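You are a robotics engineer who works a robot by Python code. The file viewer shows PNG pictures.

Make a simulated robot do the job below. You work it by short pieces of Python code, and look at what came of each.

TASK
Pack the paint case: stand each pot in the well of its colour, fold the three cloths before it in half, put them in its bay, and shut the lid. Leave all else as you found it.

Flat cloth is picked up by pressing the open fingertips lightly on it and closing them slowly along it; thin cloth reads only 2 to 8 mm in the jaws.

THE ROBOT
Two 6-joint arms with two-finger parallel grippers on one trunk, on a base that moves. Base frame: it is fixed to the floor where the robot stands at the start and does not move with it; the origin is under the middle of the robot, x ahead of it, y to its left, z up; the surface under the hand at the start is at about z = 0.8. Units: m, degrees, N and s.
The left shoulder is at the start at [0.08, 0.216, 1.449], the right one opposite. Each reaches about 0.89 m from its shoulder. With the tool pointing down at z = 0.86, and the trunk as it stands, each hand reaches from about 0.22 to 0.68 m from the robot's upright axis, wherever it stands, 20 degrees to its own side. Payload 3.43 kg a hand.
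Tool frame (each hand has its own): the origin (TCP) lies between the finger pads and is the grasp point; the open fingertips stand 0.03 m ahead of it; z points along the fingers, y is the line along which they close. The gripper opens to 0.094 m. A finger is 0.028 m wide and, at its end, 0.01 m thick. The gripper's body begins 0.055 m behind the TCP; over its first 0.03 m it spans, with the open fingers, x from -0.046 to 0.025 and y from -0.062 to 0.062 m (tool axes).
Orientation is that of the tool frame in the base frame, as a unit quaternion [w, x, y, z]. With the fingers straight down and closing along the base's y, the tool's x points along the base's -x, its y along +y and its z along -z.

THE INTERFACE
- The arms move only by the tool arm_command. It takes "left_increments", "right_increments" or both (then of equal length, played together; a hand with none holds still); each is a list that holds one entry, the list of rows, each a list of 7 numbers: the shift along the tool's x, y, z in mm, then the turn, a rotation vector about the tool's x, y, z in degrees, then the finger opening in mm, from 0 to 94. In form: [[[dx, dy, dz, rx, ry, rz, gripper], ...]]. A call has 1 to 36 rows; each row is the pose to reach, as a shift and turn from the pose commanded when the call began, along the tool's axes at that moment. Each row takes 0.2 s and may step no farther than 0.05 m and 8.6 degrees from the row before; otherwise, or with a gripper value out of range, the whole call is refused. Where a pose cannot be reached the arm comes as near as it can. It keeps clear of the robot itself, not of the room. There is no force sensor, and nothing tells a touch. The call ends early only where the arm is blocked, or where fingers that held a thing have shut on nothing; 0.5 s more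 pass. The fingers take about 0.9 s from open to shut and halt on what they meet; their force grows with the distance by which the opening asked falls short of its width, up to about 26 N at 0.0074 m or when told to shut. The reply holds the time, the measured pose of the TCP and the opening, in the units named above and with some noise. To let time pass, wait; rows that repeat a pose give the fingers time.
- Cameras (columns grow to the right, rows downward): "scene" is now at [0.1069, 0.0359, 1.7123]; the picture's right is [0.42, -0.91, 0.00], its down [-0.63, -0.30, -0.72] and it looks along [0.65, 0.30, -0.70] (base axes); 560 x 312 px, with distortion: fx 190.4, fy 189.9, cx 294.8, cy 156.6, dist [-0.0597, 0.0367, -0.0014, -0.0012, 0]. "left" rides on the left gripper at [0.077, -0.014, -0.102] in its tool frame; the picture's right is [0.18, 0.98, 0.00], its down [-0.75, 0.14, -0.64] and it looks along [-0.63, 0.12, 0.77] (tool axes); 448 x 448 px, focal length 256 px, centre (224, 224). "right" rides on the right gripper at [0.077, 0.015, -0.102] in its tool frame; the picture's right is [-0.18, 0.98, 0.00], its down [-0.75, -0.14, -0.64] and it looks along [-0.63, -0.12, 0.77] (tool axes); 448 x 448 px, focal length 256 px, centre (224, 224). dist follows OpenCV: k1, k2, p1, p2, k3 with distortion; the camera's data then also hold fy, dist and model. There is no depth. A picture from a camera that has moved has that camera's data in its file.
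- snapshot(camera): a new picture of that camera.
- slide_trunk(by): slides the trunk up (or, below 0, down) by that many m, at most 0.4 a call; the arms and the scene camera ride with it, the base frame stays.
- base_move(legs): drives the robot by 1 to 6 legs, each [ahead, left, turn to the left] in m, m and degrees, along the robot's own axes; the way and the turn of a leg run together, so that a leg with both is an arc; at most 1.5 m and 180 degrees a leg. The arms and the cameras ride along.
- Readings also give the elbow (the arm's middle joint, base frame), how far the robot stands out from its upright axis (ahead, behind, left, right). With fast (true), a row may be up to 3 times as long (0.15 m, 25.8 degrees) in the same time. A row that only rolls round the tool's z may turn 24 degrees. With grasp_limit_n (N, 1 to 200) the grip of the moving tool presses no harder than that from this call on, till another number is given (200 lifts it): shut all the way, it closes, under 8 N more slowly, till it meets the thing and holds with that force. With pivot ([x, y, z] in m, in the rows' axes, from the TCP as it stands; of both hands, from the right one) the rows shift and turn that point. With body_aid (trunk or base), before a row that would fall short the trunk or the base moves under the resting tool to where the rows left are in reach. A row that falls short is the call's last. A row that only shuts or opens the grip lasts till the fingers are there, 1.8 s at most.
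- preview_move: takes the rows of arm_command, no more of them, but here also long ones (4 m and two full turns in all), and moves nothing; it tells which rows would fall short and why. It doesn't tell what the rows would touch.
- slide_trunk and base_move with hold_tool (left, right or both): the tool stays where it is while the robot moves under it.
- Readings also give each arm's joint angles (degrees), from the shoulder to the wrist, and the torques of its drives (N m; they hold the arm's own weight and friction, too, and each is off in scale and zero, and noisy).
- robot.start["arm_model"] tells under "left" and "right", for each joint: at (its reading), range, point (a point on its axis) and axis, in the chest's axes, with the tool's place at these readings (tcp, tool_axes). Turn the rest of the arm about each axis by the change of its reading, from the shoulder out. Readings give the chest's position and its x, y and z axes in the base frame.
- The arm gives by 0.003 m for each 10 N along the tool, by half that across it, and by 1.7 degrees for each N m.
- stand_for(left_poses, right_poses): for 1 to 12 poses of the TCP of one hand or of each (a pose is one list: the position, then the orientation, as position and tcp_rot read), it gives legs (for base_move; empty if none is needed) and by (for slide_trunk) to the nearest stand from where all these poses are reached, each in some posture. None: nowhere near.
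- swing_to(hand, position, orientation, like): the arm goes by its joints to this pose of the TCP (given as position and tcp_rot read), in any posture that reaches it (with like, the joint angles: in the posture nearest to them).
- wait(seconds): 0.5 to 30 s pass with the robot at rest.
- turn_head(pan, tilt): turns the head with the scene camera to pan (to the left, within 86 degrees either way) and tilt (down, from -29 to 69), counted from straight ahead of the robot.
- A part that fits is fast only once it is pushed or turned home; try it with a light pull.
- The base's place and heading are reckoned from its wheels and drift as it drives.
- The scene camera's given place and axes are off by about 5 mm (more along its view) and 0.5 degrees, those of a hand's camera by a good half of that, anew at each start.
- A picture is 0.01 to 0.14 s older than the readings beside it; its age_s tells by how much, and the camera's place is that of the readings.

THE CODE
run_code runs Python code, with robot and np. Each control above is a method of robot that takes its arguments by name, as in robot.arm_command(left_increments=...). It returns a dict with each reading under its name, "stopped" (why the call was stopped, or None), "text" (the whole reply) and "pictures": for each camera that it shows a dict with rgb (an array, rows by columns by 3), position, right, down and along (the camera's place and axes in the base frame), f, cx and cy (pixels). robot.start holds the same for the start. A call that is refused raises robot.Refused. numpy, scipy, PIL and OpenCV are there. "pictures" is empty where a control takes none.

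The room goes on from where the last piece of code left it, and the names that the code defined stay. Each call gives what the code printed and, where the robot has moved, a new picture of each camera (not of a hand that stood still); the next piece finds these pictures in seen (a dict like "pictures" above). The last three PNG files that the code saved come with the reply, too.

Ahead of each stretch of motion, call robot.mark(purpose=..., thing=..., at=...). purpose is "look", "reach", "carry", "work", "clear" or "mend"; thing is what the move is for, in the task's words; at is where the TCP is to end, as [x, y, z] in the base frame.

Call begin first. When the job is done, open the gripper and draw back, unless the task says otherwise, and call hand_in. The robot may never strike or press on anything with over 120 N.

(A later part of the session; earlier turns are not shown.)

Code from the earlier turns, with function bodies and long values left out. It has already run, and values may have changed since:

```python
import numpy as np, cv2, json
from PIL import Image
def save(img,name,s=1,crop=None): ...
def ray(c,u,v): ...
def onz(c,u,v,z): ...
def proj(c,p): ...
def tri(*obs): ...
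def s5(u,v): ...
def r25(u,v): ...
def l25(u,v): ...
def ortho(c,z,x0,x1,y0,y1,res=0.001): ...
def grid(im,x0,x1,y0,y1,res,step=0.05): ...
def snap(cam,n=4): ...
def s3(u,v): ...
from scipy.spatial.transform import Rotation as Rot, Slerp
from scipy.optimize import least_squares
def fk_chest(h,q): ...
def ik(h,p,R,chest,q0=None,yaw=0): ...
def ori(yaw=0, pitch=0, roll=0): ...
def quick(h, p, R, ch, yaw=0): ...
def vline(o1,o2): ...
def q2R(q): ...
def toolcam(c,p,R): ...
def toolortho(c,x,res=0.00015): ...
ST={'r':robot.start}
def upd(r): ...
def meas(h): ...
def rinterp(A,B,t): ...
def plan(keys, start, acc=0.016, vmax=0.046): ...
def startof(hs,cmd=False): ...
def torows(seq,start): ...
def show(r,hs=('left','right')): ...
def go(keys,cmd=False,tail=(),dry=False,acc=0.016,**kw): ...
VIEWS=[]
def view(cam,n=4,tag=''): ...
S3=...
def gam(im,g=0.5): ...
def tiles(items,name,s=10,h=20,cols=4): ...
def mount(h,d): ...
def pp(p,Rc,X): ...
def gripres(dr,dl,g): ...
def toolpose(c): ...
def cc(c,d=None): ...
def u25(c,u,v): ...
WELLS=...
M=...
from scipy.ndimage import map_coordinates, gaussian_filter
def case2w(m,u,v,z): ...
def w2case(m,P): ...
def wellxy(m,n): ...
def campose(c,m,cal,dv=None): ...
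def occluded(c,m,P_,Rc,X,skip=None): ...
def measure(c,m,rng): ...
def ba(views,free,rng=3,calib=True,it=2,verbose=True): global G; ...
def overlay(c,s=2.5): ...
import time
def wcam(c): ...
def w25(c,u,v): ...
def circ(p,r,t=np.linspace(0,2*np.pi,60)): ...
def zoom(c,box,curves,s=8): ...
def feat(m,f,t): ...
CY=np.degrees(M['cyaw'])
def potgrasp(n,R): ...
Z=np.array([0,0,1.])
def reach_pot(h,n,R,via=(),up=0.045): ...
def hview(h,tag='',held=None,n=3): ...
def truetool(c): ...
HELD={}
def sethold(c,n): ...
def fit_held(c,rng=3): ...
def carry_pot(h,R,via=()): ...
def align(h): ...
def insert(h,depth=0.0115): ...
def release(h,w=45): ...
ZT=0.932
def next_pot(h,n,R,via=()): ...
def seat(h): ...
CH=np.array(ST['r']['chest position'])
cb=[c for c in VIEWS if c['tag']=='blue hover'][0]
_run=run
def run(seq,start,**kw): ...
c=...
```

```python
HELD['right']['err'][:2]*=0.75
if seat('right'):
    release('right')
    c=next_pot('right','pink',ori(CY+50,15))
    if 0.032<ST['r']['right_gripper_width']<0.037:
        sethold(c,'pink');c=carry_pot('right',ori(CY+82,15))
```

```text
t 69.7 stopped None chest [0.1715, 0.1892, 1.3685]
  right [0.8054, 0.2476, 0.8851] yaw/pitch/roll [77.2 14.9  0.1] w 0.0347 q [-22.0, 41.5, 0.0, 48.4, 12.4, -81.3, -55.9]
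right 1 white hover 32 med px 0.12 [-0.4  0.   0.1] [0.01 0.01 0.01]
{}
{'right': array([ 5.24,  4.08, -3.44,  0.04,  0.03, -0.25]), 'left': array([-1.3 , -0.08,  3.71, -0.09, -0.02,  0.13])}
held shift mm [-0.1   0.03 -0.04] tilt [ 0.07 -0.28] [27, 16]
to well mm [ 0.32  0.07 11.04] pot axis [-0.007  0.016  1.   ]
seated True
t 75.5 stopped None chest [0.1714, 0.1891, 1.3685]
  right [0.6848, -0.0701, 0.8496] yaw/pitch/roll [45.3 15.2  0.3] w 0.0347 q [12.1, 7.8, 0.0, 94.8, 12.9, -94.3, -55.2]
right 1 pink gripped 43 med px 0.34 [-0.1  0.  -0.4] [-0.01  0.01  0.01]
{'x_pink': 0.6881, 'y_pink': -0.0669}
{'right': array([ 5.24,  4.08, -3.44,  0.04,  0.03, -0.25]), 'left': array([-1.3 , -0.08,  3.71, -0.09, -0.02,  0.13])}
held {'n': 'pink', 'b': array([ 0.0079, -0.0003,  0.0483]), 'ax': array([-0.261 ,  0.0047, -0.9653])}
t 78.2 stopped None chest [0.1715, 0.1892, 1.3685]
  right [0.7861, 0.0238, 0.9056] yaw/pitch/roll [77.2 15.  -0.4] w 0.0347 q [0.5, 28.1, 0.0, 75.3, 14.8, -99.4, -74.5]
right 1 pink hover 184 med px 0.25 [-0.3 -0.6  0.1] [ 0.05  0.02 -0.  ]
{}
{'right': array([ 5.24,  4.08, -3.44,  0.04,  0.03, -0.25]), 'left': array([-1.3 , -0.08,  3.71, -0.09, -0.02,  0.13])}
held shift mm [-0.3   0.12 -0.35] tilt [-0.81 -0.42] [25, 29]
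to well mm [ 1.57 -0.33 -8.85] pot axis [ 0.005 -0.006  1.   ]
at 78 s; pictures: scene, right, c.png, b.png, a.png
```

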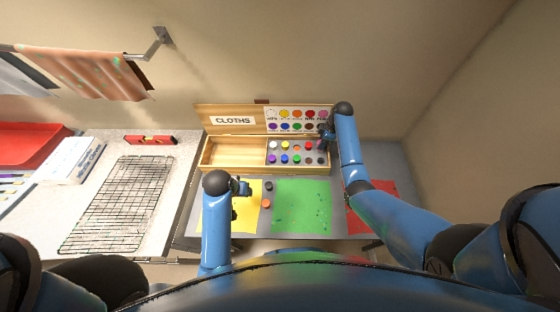

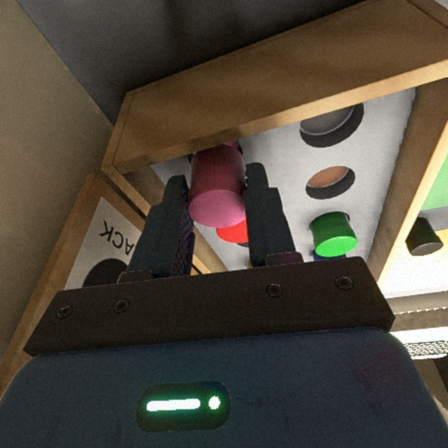

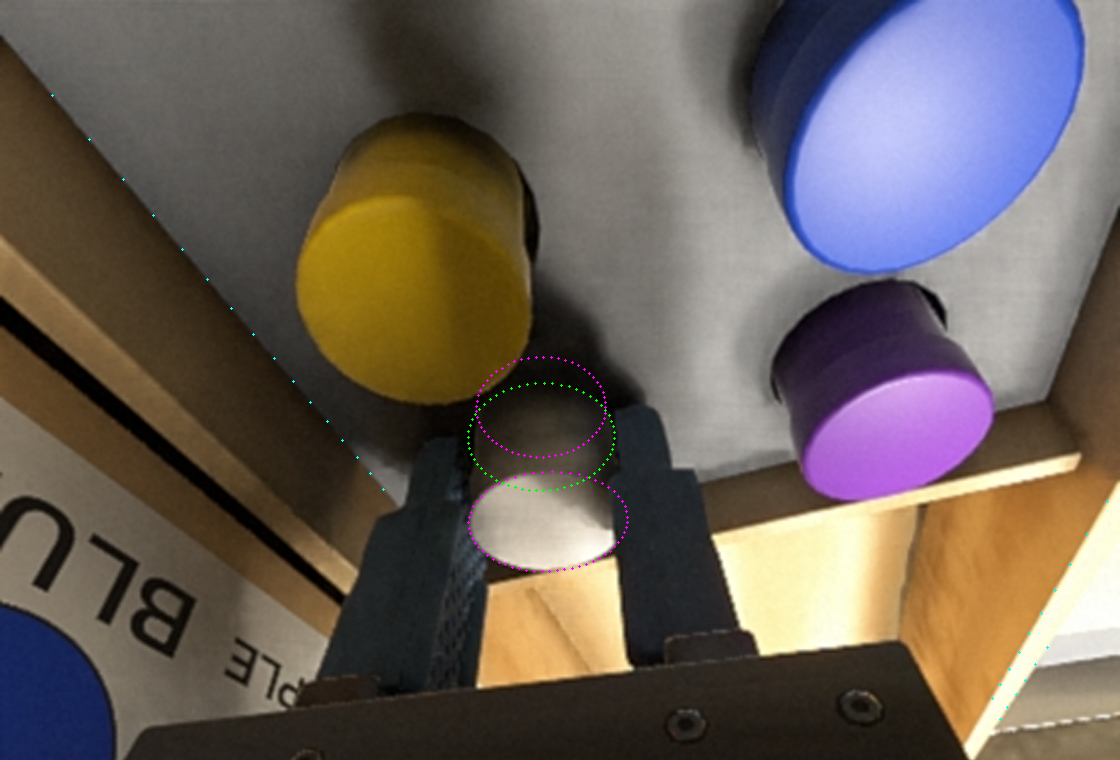

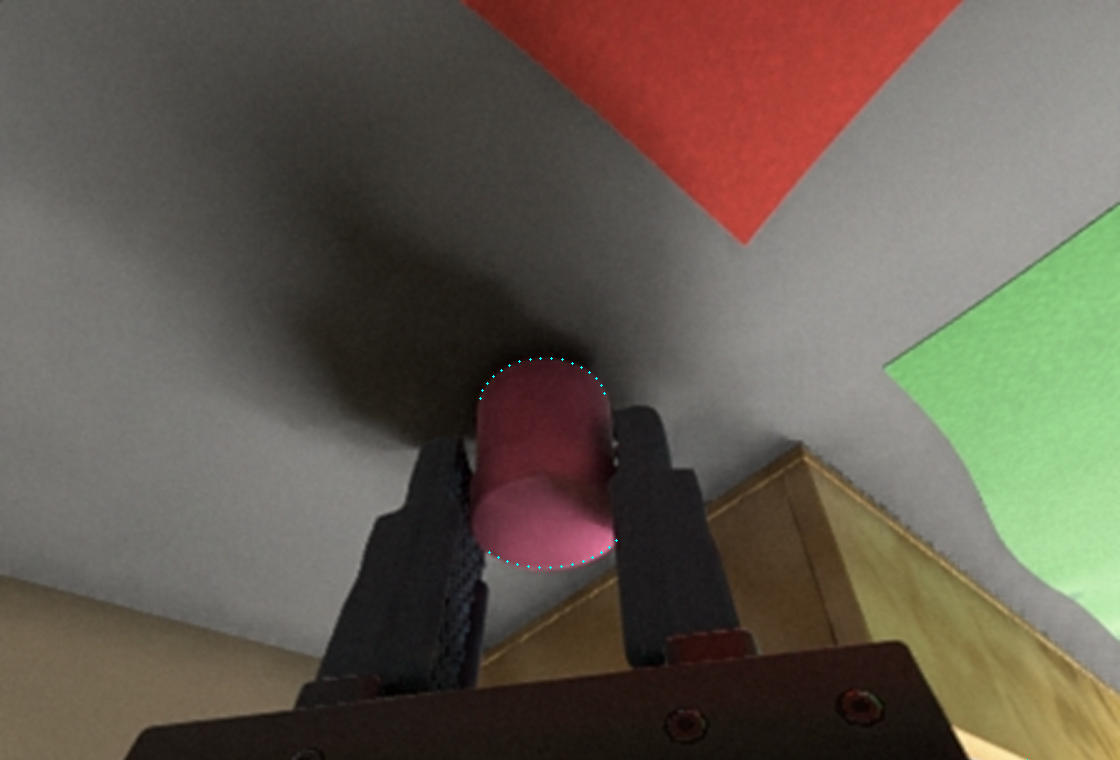

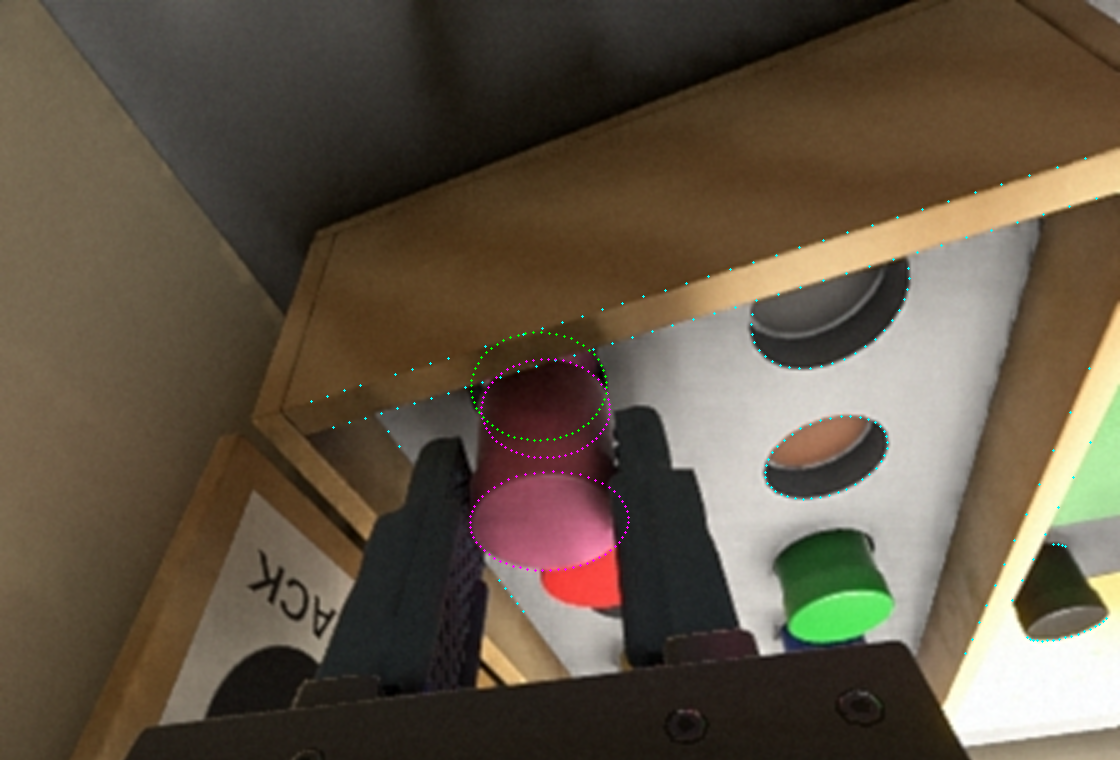

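```python
HELD['right']['err'][:2]*=0.85
if seat('right'):
    release('right')
    pr_,Rr_=meas('right');pl_,Rl_=meas('left');R=ori(CY-10,15);g=potgrasp('orange',R)
    robot.mark(purpose='reach',thing='orange pot',at=g.round(3).tolist())
    st=startof(['left','right'])
    sr=plan([{'right':(np.r_[pr_[:2],ZT+0.005],Rr_,45),'b':0.02},{'right':(np.array([0.66,-0.17,0.95]),ori(CY,15),50)}],{'right':st['right']})
    sl=plan([{'left':(g+0.06*Z,R,56),'b':0.035},{'left':(g,R,56),'v':0.025}],{'left':st['left']})
    def merge(sl,sr,st,late=None):
        n=max(len(sl),len(sr));out=[]
        if late=='left': sl=[{'left':st['left']}]*(n-len(sl))+sl
        if late=='right': sr=[{'right':st['right']}]*(n-len(sr))+sr
        for i in range(n): out.append({'left':sl[min(i,len(sl)-1)]['left'],'right':sr[min(i,len(sr)-1)]['right']})
        return out
    seq=merge(sl,sr,st,'left');seq.append({'left':(g,R,0),'right':seq[-1]['right']})
    r=run(seq,st,grasp_limit_n=12)
    c=hview('left','orange gripped');ba([c],['x_orange','y_orange'],rng=4,calib=False);Image.fromarray(overlay(c)[:760]).save('b.png')
```

```text
t 79.5 stopped None chest [0.1716, 0.1891, 1.3685]
  right [0.7878, 0.0237, 0.8855] yaw/pitch/roll [77.2 15.  -0.4] w 0.0347 q [0.5, 28.1, 0.0, 71.7, 14.7, -96.0, -75.4]
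right 1 pink hover 153 med px 0.27 [-0.1 -0.5  0.1] [ 0.05  0.02 -0.02]
{}
{'right': array([ 5.24,  4.08, -3.44,  0.04,  0.03, -0.25]), 'left': array([-1.3 , -0.08,  3.71, -0.09, -0.02,  0.13])}
held shift mm [-0.01 -0.1  -0.02] tilt [-0.66 -0.56] [26, 5]
to well mm [-0.22 -0.63 11.04] pot axis [ 0.014 -0.018  1.   ]
seated True
t 85.8 stopped None chest [0.1715, 0.1891, 1.3685]
  left [0.5298, 0.2911, 0.8511] yaw/pitch/roll [-14.8  14.9  -0.2] w 0.0346 q [-23.9, -16.5, 0.0, 120.1, -2.0, -89.0, 8.5]
  right [0.6606, -0.1702, 0.9507] yaw/pitch/roll [-4.4 15.2  0. ] w 0.0507 q [21.8, 8.5, 0.0, 112.7, 4.6, -106.6, -15.2]
left 1 orange gripped 34 med px 0.21 [-0.  -0.1 -0.2] [-0.    0.01 -0.01]
{'x_orange': 0.5345, 'y_orange': 0.2895}
{'right': array([ 5.24,  4.08, -3.44,  0.04,  0.03, -0.25]), 'left': array([-1.3 , -0.08,  3.71, -0.09, -0.02,  0.13])}
at 86 s; pictures: scene, right, left, a.png, c.png, b.png
```

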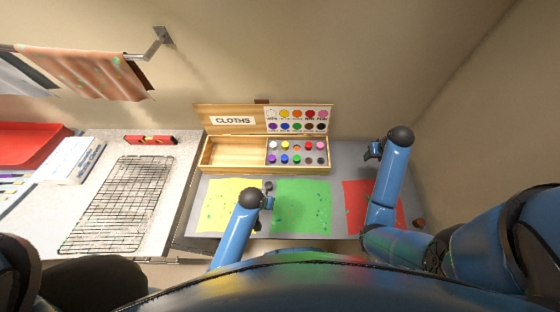

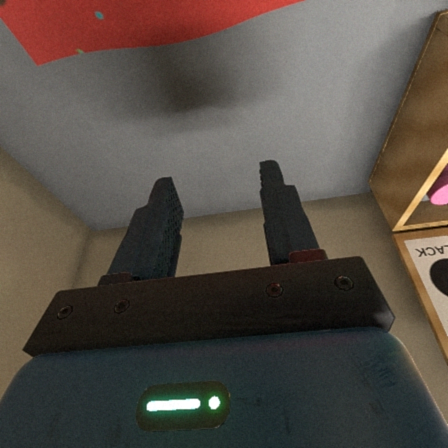

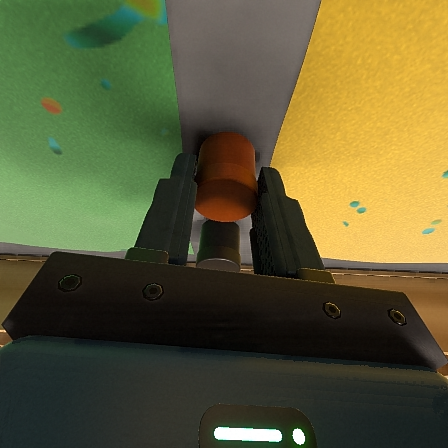

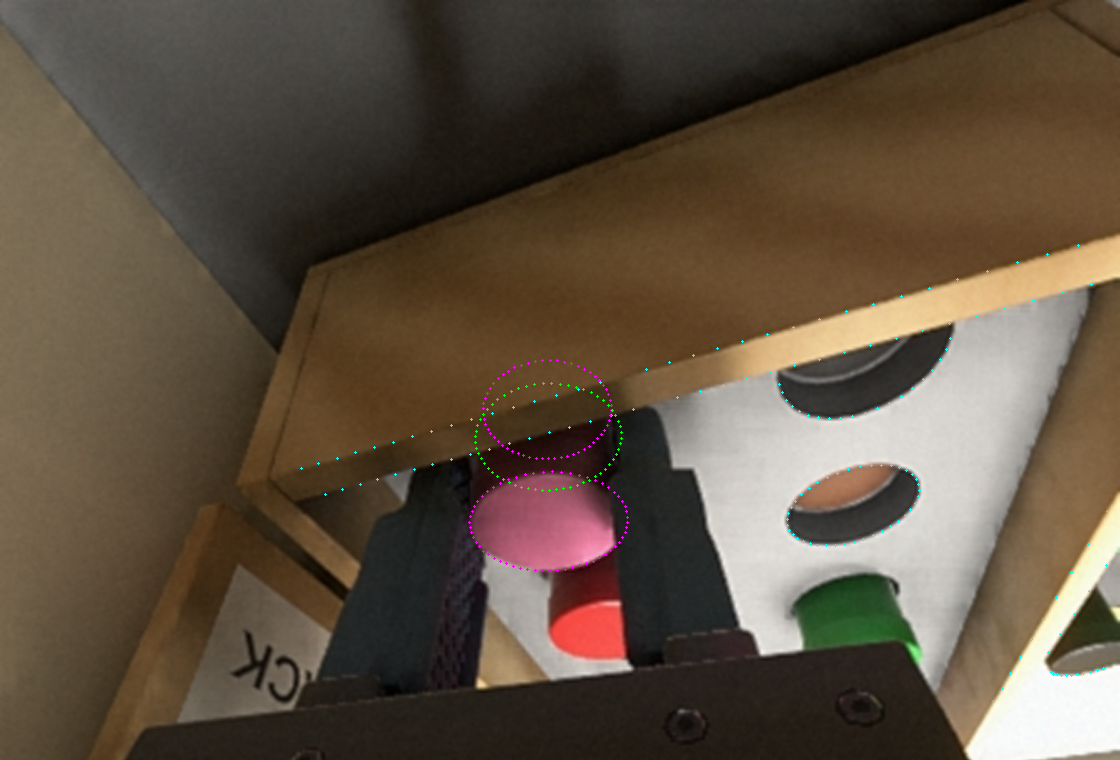

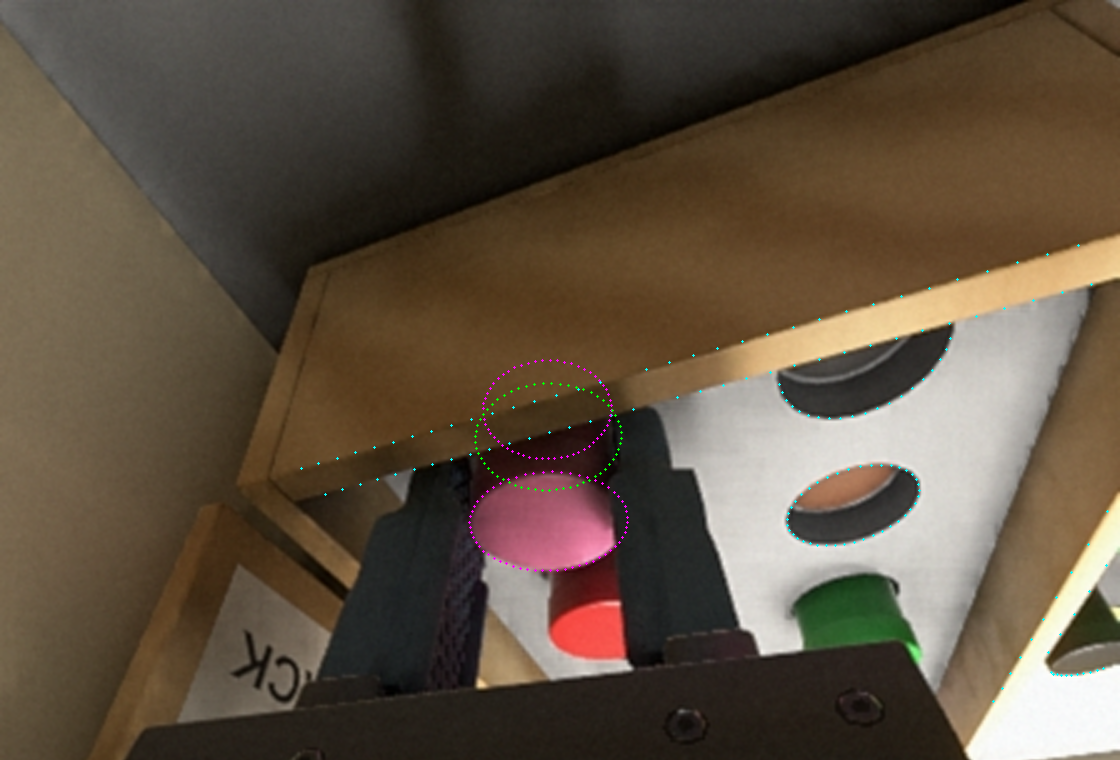

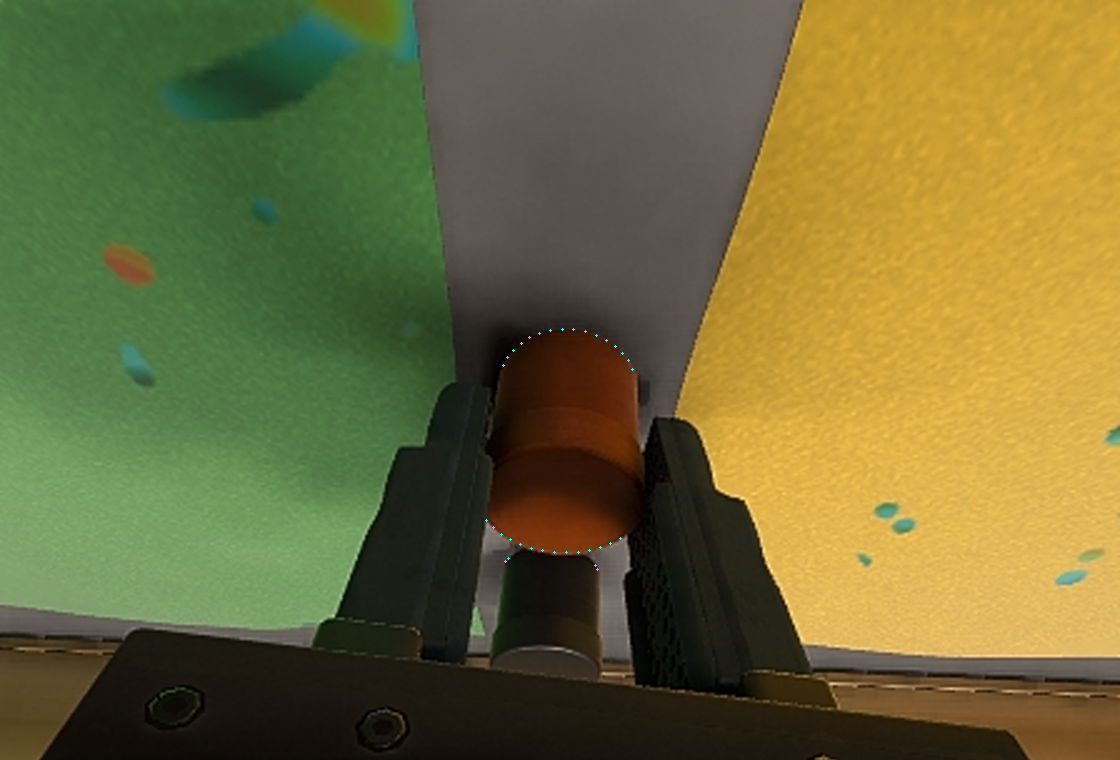

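```python
cl=c
T0=time.time()
S4=view('scene',6)
save(gam(S4['rgb'],0.7),'a.png',9,(330,160,460,260))
save(S4['rgb'],'b.png',4,(140,90,470,270))
print(onz(S4,418,222,0.82))
for c_ in VIEWS:
    if c_['cam']=='scene': print(proj(c_,onz(S4,418,222,0.82)))
```

```text
[ 0.4133 -0.3346  0.82  ]
[[357.7801 192.9417]]
[[418.0011 221.987 ]]
[[418.0015 221.9973]]
at 86 s; pictures: a.png, b.png
```

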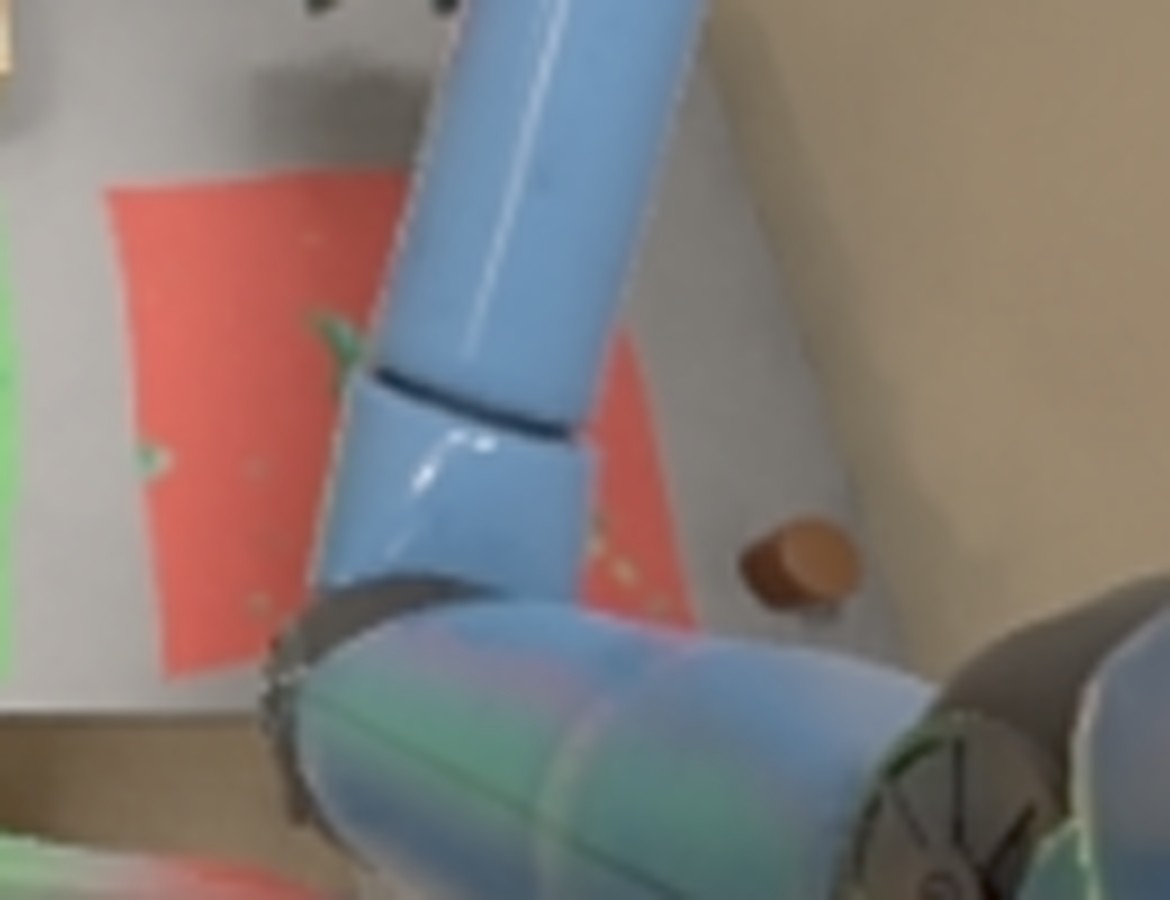

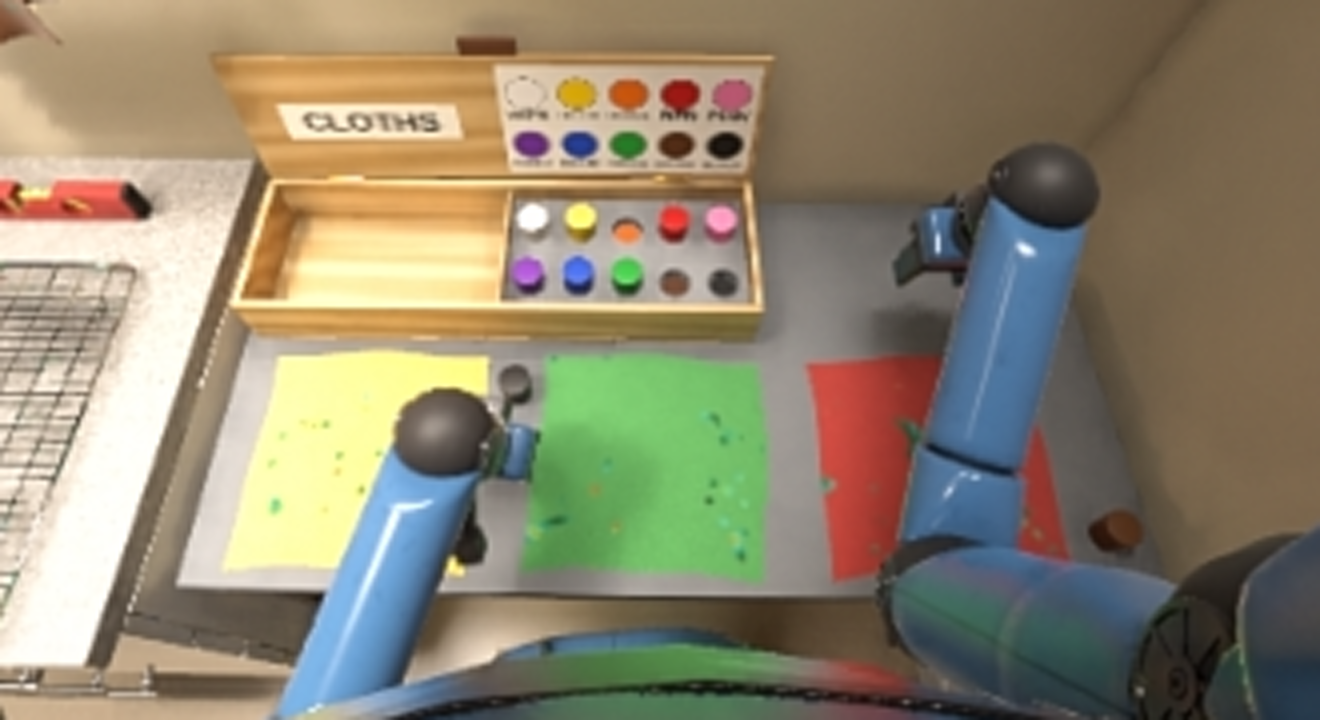

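```python
sethold(cl,'orange');c=carry_pot('left',ori(CY-10,15))
```

```text
held {'n': 'orange', 'b': array([ 0.0081, -0.    ,  0.0498]), 'ax': array([-0.2555, -0.0028, -0.9668])}
t 88.8 stopped None chest [0.1716, 0.189, 1.3685]
  left [0.7921, 0.1415, 0.9068] yaw/pitch/roll [-14.4  15.    0. ] w 0.0346 q [-27.3, 33.6, 0.0, 66.3, -3.3, -85.3, 12.6]
left 1 orange hover 40 med px 0.27 [-0.4 -0.3 -0.1] [ 0.    0.01 -0.02]
{}
{'right': array([ 5.24,  4.08, -3.44,  0.04,  0.03, -0.25]), 'left': array([-1.3 , -0.08,  3.71, -0.09, -0.02,  0.13])}
held shift mm [-0.05  0.29 -0.26] tilt [0.3  0.89] [28, 30]
to well mm [ 1.02 -0.88 -8.17] pot axis [ 0.012 -0.001  1.   ]
at 89 s; pictures: scene, left, a.png
```

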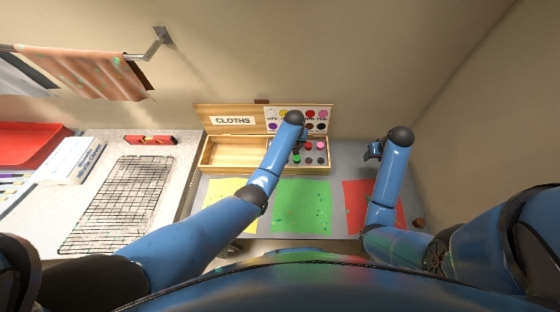

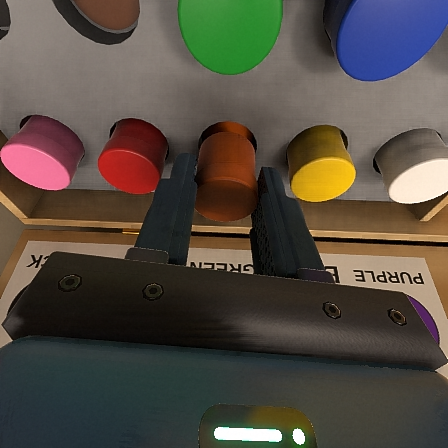

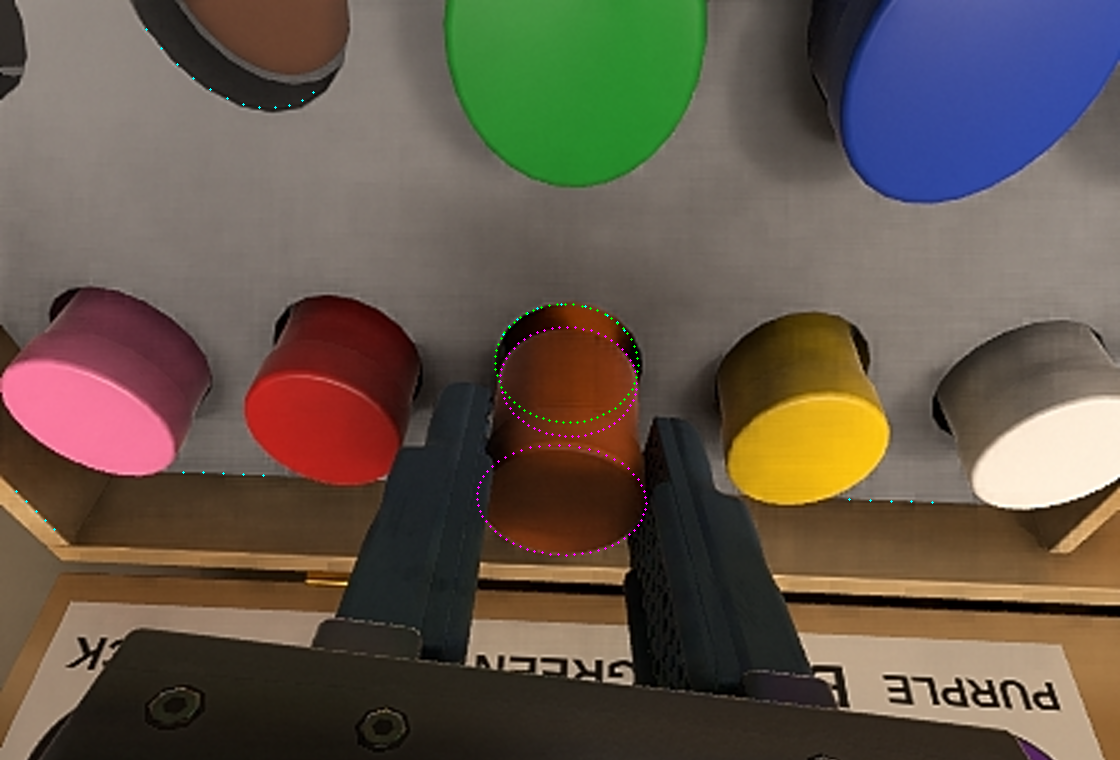

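```python
if seat('left'):
    release('left',43)
    c=next_pot('left','black',ori(CY-45,15))
    if 0.032<ST['r']['left_gripper_width']<0.037:
        sethold(c,'black');c=carry_pot('left',ori(CY-80,15))
```

```text
t 90.1 stopped None chest [0.1717, 0.189, 1.3685]
  left [0.7934, 0.1411, 0.8875] yaw/pitch/roll [-14.3  15.    0. ] w 0.0346 q [-27.3, 33.7, 0.0, 62.6, -3.3, -81.7, 12.7]
left 1 orange hover 33 med px 0.38 [-0.4 -0.3  0.1] [ 0.    0.   -0.02]
{}
{'right': array([ 5.24,  4.08, -3.44,  0.04,  0.03, -0.25]), 'left': array([-1.3 , -0.08,  3.71, -0.09, -0.02,  0.13])}
held shift mm [-0.08 -0.    0.  ] tilt [ 1.32 -1.09] [27, 4]
to well mm [-0.78  0.57 10.73] pot axis [-0.001  0.025  1.   ]
seated True
t 95.4 stopped None chest [0.1716, 0.1891, 1.3685]
  left [0.6121, 0.2825, 0.8507] yaw/pitch/roll [-49.9  15.   -0.1] w 0.0347 q [-14.2, -2.5, 0.0, 107.0, 8.9, -92.4, -34.5]
left 1 black gripped 31 med px 0.2 [ 0.  -0.  -0.4] [ 0.01  0.01 -0.  ]
{'x_black': 0.6155, 'y_black': 0.279}
{'right': array([ 5.24,  4.08, -3.44,  0.04,  0.03, -0.25]), 'left': array([-1.3 , -0.08,  3.71, -0.09, -0.02,  0.13])}
held {'n': 'black', 'b': array([0.0079, 0.0001, 0.0494]), 'ax': array([-0.2596, -0.0034, -0.9657])}
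t 98.4 stopped None chest [0.1715, 0.189, 1.3685]
  left [0.714, 0.0386, 0.9062] yaw/pitch/roll [-84.6  15.2  -0.2] w 0.0347 q [-34.6, 34.5, 0.0, 64.5, 11.7, -89.3, -49.5]
left 1 black hover 81 med px 0.39 [-0.8 -0.9  0.1] [-0.02  0.03 -0.01]
{}
{'right': array([ 5.24,  4.08, -3.44,  0.04,  0.03, -0.25]), 'left': array([-1.3 , -0.08,  3.71, -0.09, -0.02,  0.13])}
held shift mm [-0.05  0.06 -0.36] tilt [0.15 0.67] [27, 30]
to well mm [ 0.21  0.35 -8.53] pot axis [ 0.001 -0.007  1.   ]
at 98 s; pictures: scene, left, c.png, b.png, a.png
```

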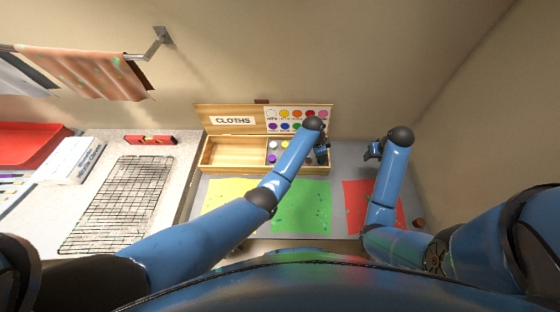

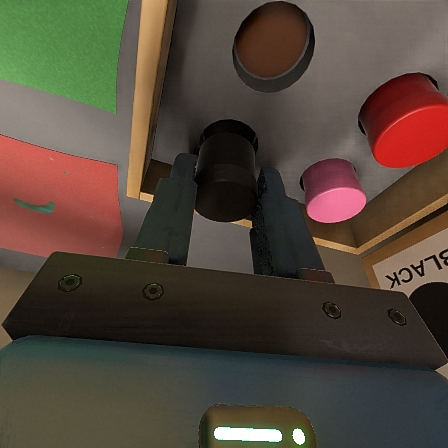

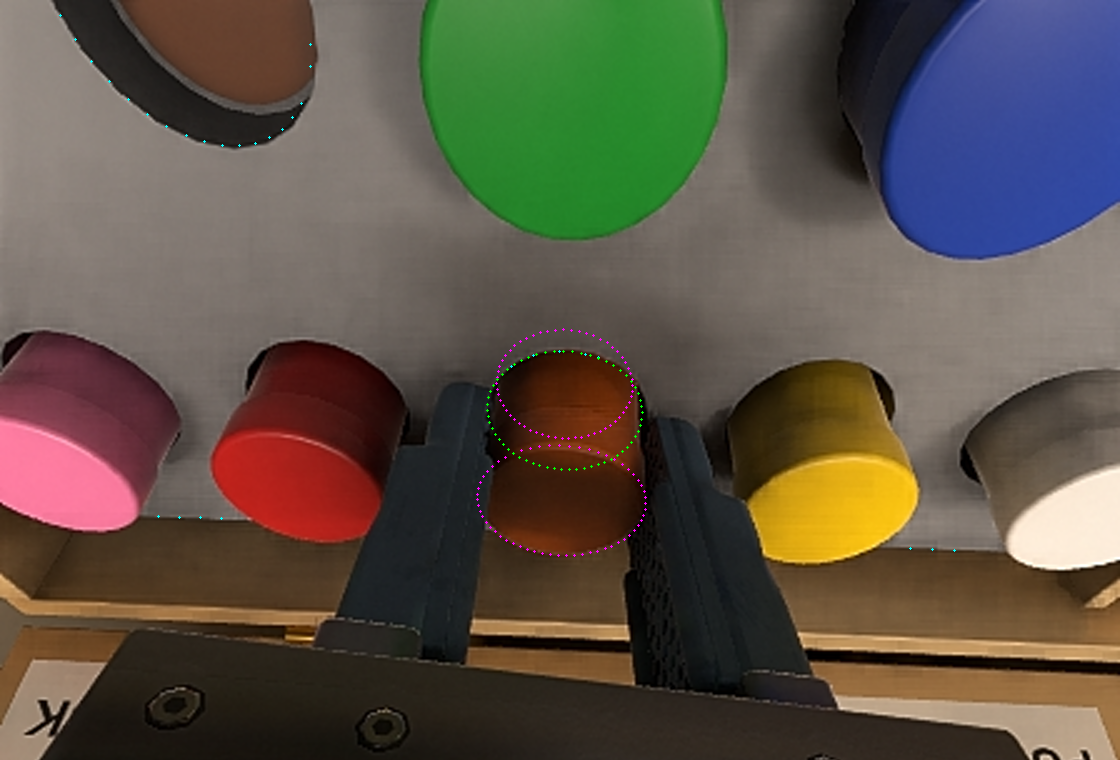

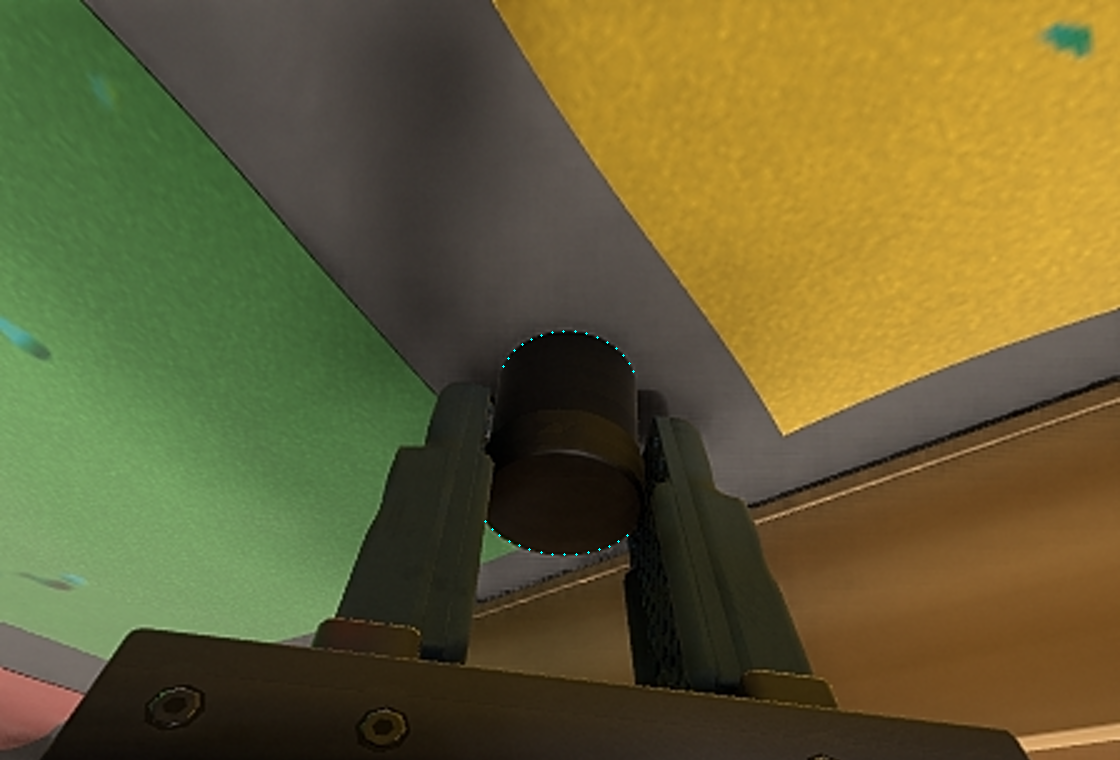

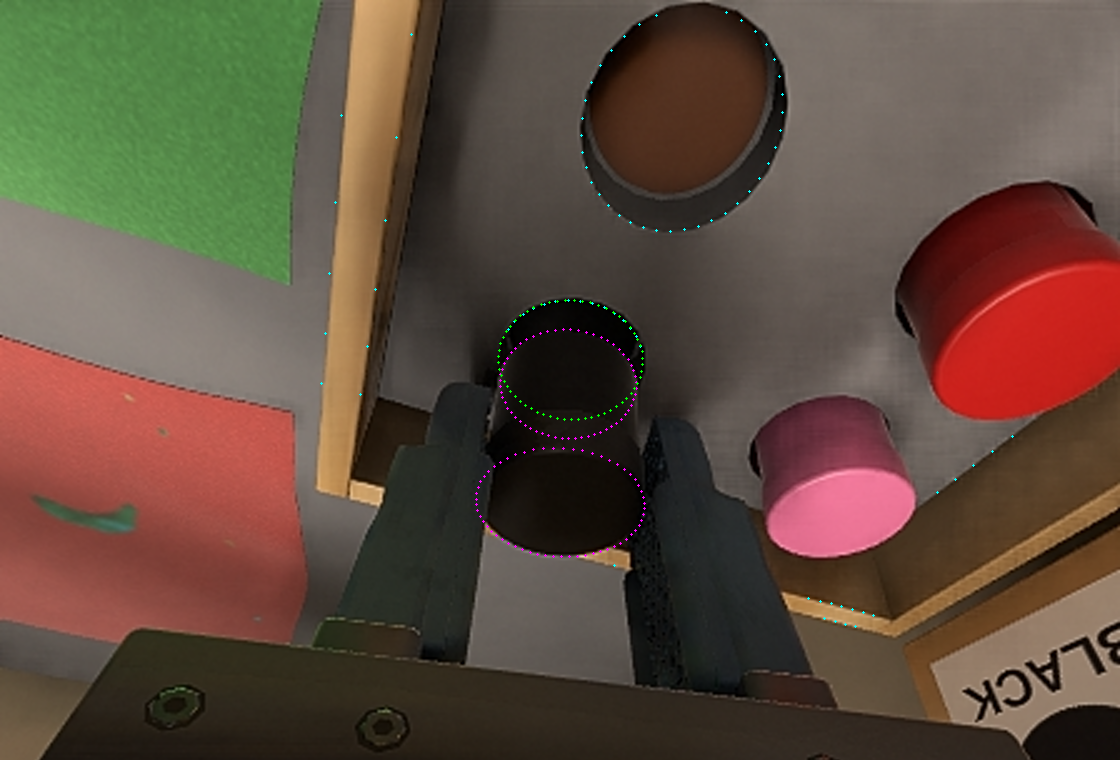

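```python
ok=seat('left')
def scam(c,d):
    o=dict(c);R=np.stack([c['right'],c['down'],c['along']],1);R2_=R@Rot.from_rotvec(d[3:]).as_matrix()
    o.update(position=c['position']+R@d[:3],right=R2_[:,0],down=R2_[:,1],along=R2_[:,2]);return o
def edgefit(c,curves,camfn,x0,sig,rngs=(2.5,1.5,1.2)):
    g=[gaussian_filter(np.sqrt(c['rgb'][...,k].astype(float))*16,0.6) for k in range(3)];x=np.array(x0,float)
    for rng in rngs:
        Xs=[];U=[];N=[]
        for X,T in curves:
            cam=camfn(x);uv=proj(cam,X);tg=proj(cam,X+T*1e-3)-uv;tg/=np.linalg.norm(tg,axis=1,keepdims=True);nn=np.stack([tg[:,1],-tg[:,0]],1)
            s=np.arange(-rng,rng+.01,0.1);Q=uv[:,None]+nn[:,None]*s[None,:,None]
            pr=np.stack([map_coordinates(a,[Q[...,1],Q[...,0]],order=3,prefilter=False) for a in g],-1)
            gr=np.linalg.norm(np.gradient(pr,0.1,axis=1),axis=-1);j=gr.argmax(1);k=(j>0)&(j<len(s)-1)&(gr.max(1)>6)
            Xs.append(X[k]);U.append((uv+nn*s[j][:,None])[k]);N.append(nn[k])
        Xs,U,N=map(np.vstack,(Xs,U,N))
        f=lambda x:((proj(camfn(x),Xs)-U)*N).sum(1)
        x=least_squares(lambda x:np.r_[np.sign(f(x))*np.sqrt(np.log1p((f(x)/0.3)**2)),(x-x0)/sig],x,x_scale=0.001).x
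    print('edge fit',len(Xs),np.median(np.abs(f(x))).round(2),x.round(4));return x
def circT(p,r,t): return circ(p,r,t),np.stack([-np.sin(t),np.cos(t),0*t],1)
def potcurves(cam,xy):
    a=np.arctan2(*(cam['position'][:2]-xy)[::-1]);t=np.linspace(-1.3,1.3,12)
    return [circT([*xy,M['zt']],M['pb'],a+t),circT([*xy,M['zt']+M['ph']],M['pr'],a+np.pi+t)]
cur=[circT(wellxy(M,n),M['wr'],np.linspace(0,6.28,20)) for n in WELLS]
for n in('red','white','blue','yellow','pink','orange','black'): cur+=potcurves(S3,np.array([M['x_'+n],M['y_'+n]]))
SD=edgefit(S3,cur,lambda x:scam(S3,x),np.zeros(6),np.r_[[0.005]*3,[0.009]*3])
def szoom(cam,box,curves,s=8):
    im=cv2.resize(cam['rgb'][box[1]:box[3],box[0]:box[2]],None,fx=s,fy=s,interpolation=cv2.INTER_CUBIC)
    for X in curves:
        for p in proj(cam,X): cv2.circle(im,tuple(((p-box[:2]+.5)*s-.5).round().astype(int)),1,(0,255,255),-1)
    return im
Image.fromarray(szoom(scam(S3,SD),(245,130,425,220),[a for a,b in cur])).save('a.png')
sc=scam(S4,SD);xy=onz(sc,330+(816+.5)/9-.5,160+(563+.5)/9-.5,M['zt']+M['ph'])[:2];print('brown',xy)
Image.fromarray(szoom(sc,(390,200,445,245),[a for a,b in potcurves(sc,xy)],14)).save('b.png')
```

```text
t 99.5 stopped None chest [0.1715, 0.189, 1.3685]
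  left [0.7144, 0.0389, 0.8865] yaw/pitch/roll [-84.6  15.1  -0.1] w 0.0347 q [-34.5, 34.5, 0.0, 61.0, 11.7, -85.9, -50.2]
left 1 black hover 48 med px 0.43 [-1.  -0.6 -0.2] [-0.01  0.03 -0.02]
{}
{'right': array([ 5.24,  4.08, -3.44,  0.04,  0.03, -0.25]), 'left': array([-1.3 , -0.08,  3.71, -0.09, -0.02,  0.13])}
held shift mm [-0.05 -0.1   0.01] tilt [ 1.31 -0.64] [25, 2]
to well mm [ 0.72  0.24 11.41] pot axis [0.022 0.005 1.   ]
seated True
edge fit 326 0.2 [ 0.0008 -0.0025  0.0035 -0.0072  0.002   0.0059]
brown [ 0.4036 -0.3298]
at 100 s; pictures: scene, left, c.png, a.png, b.png
```

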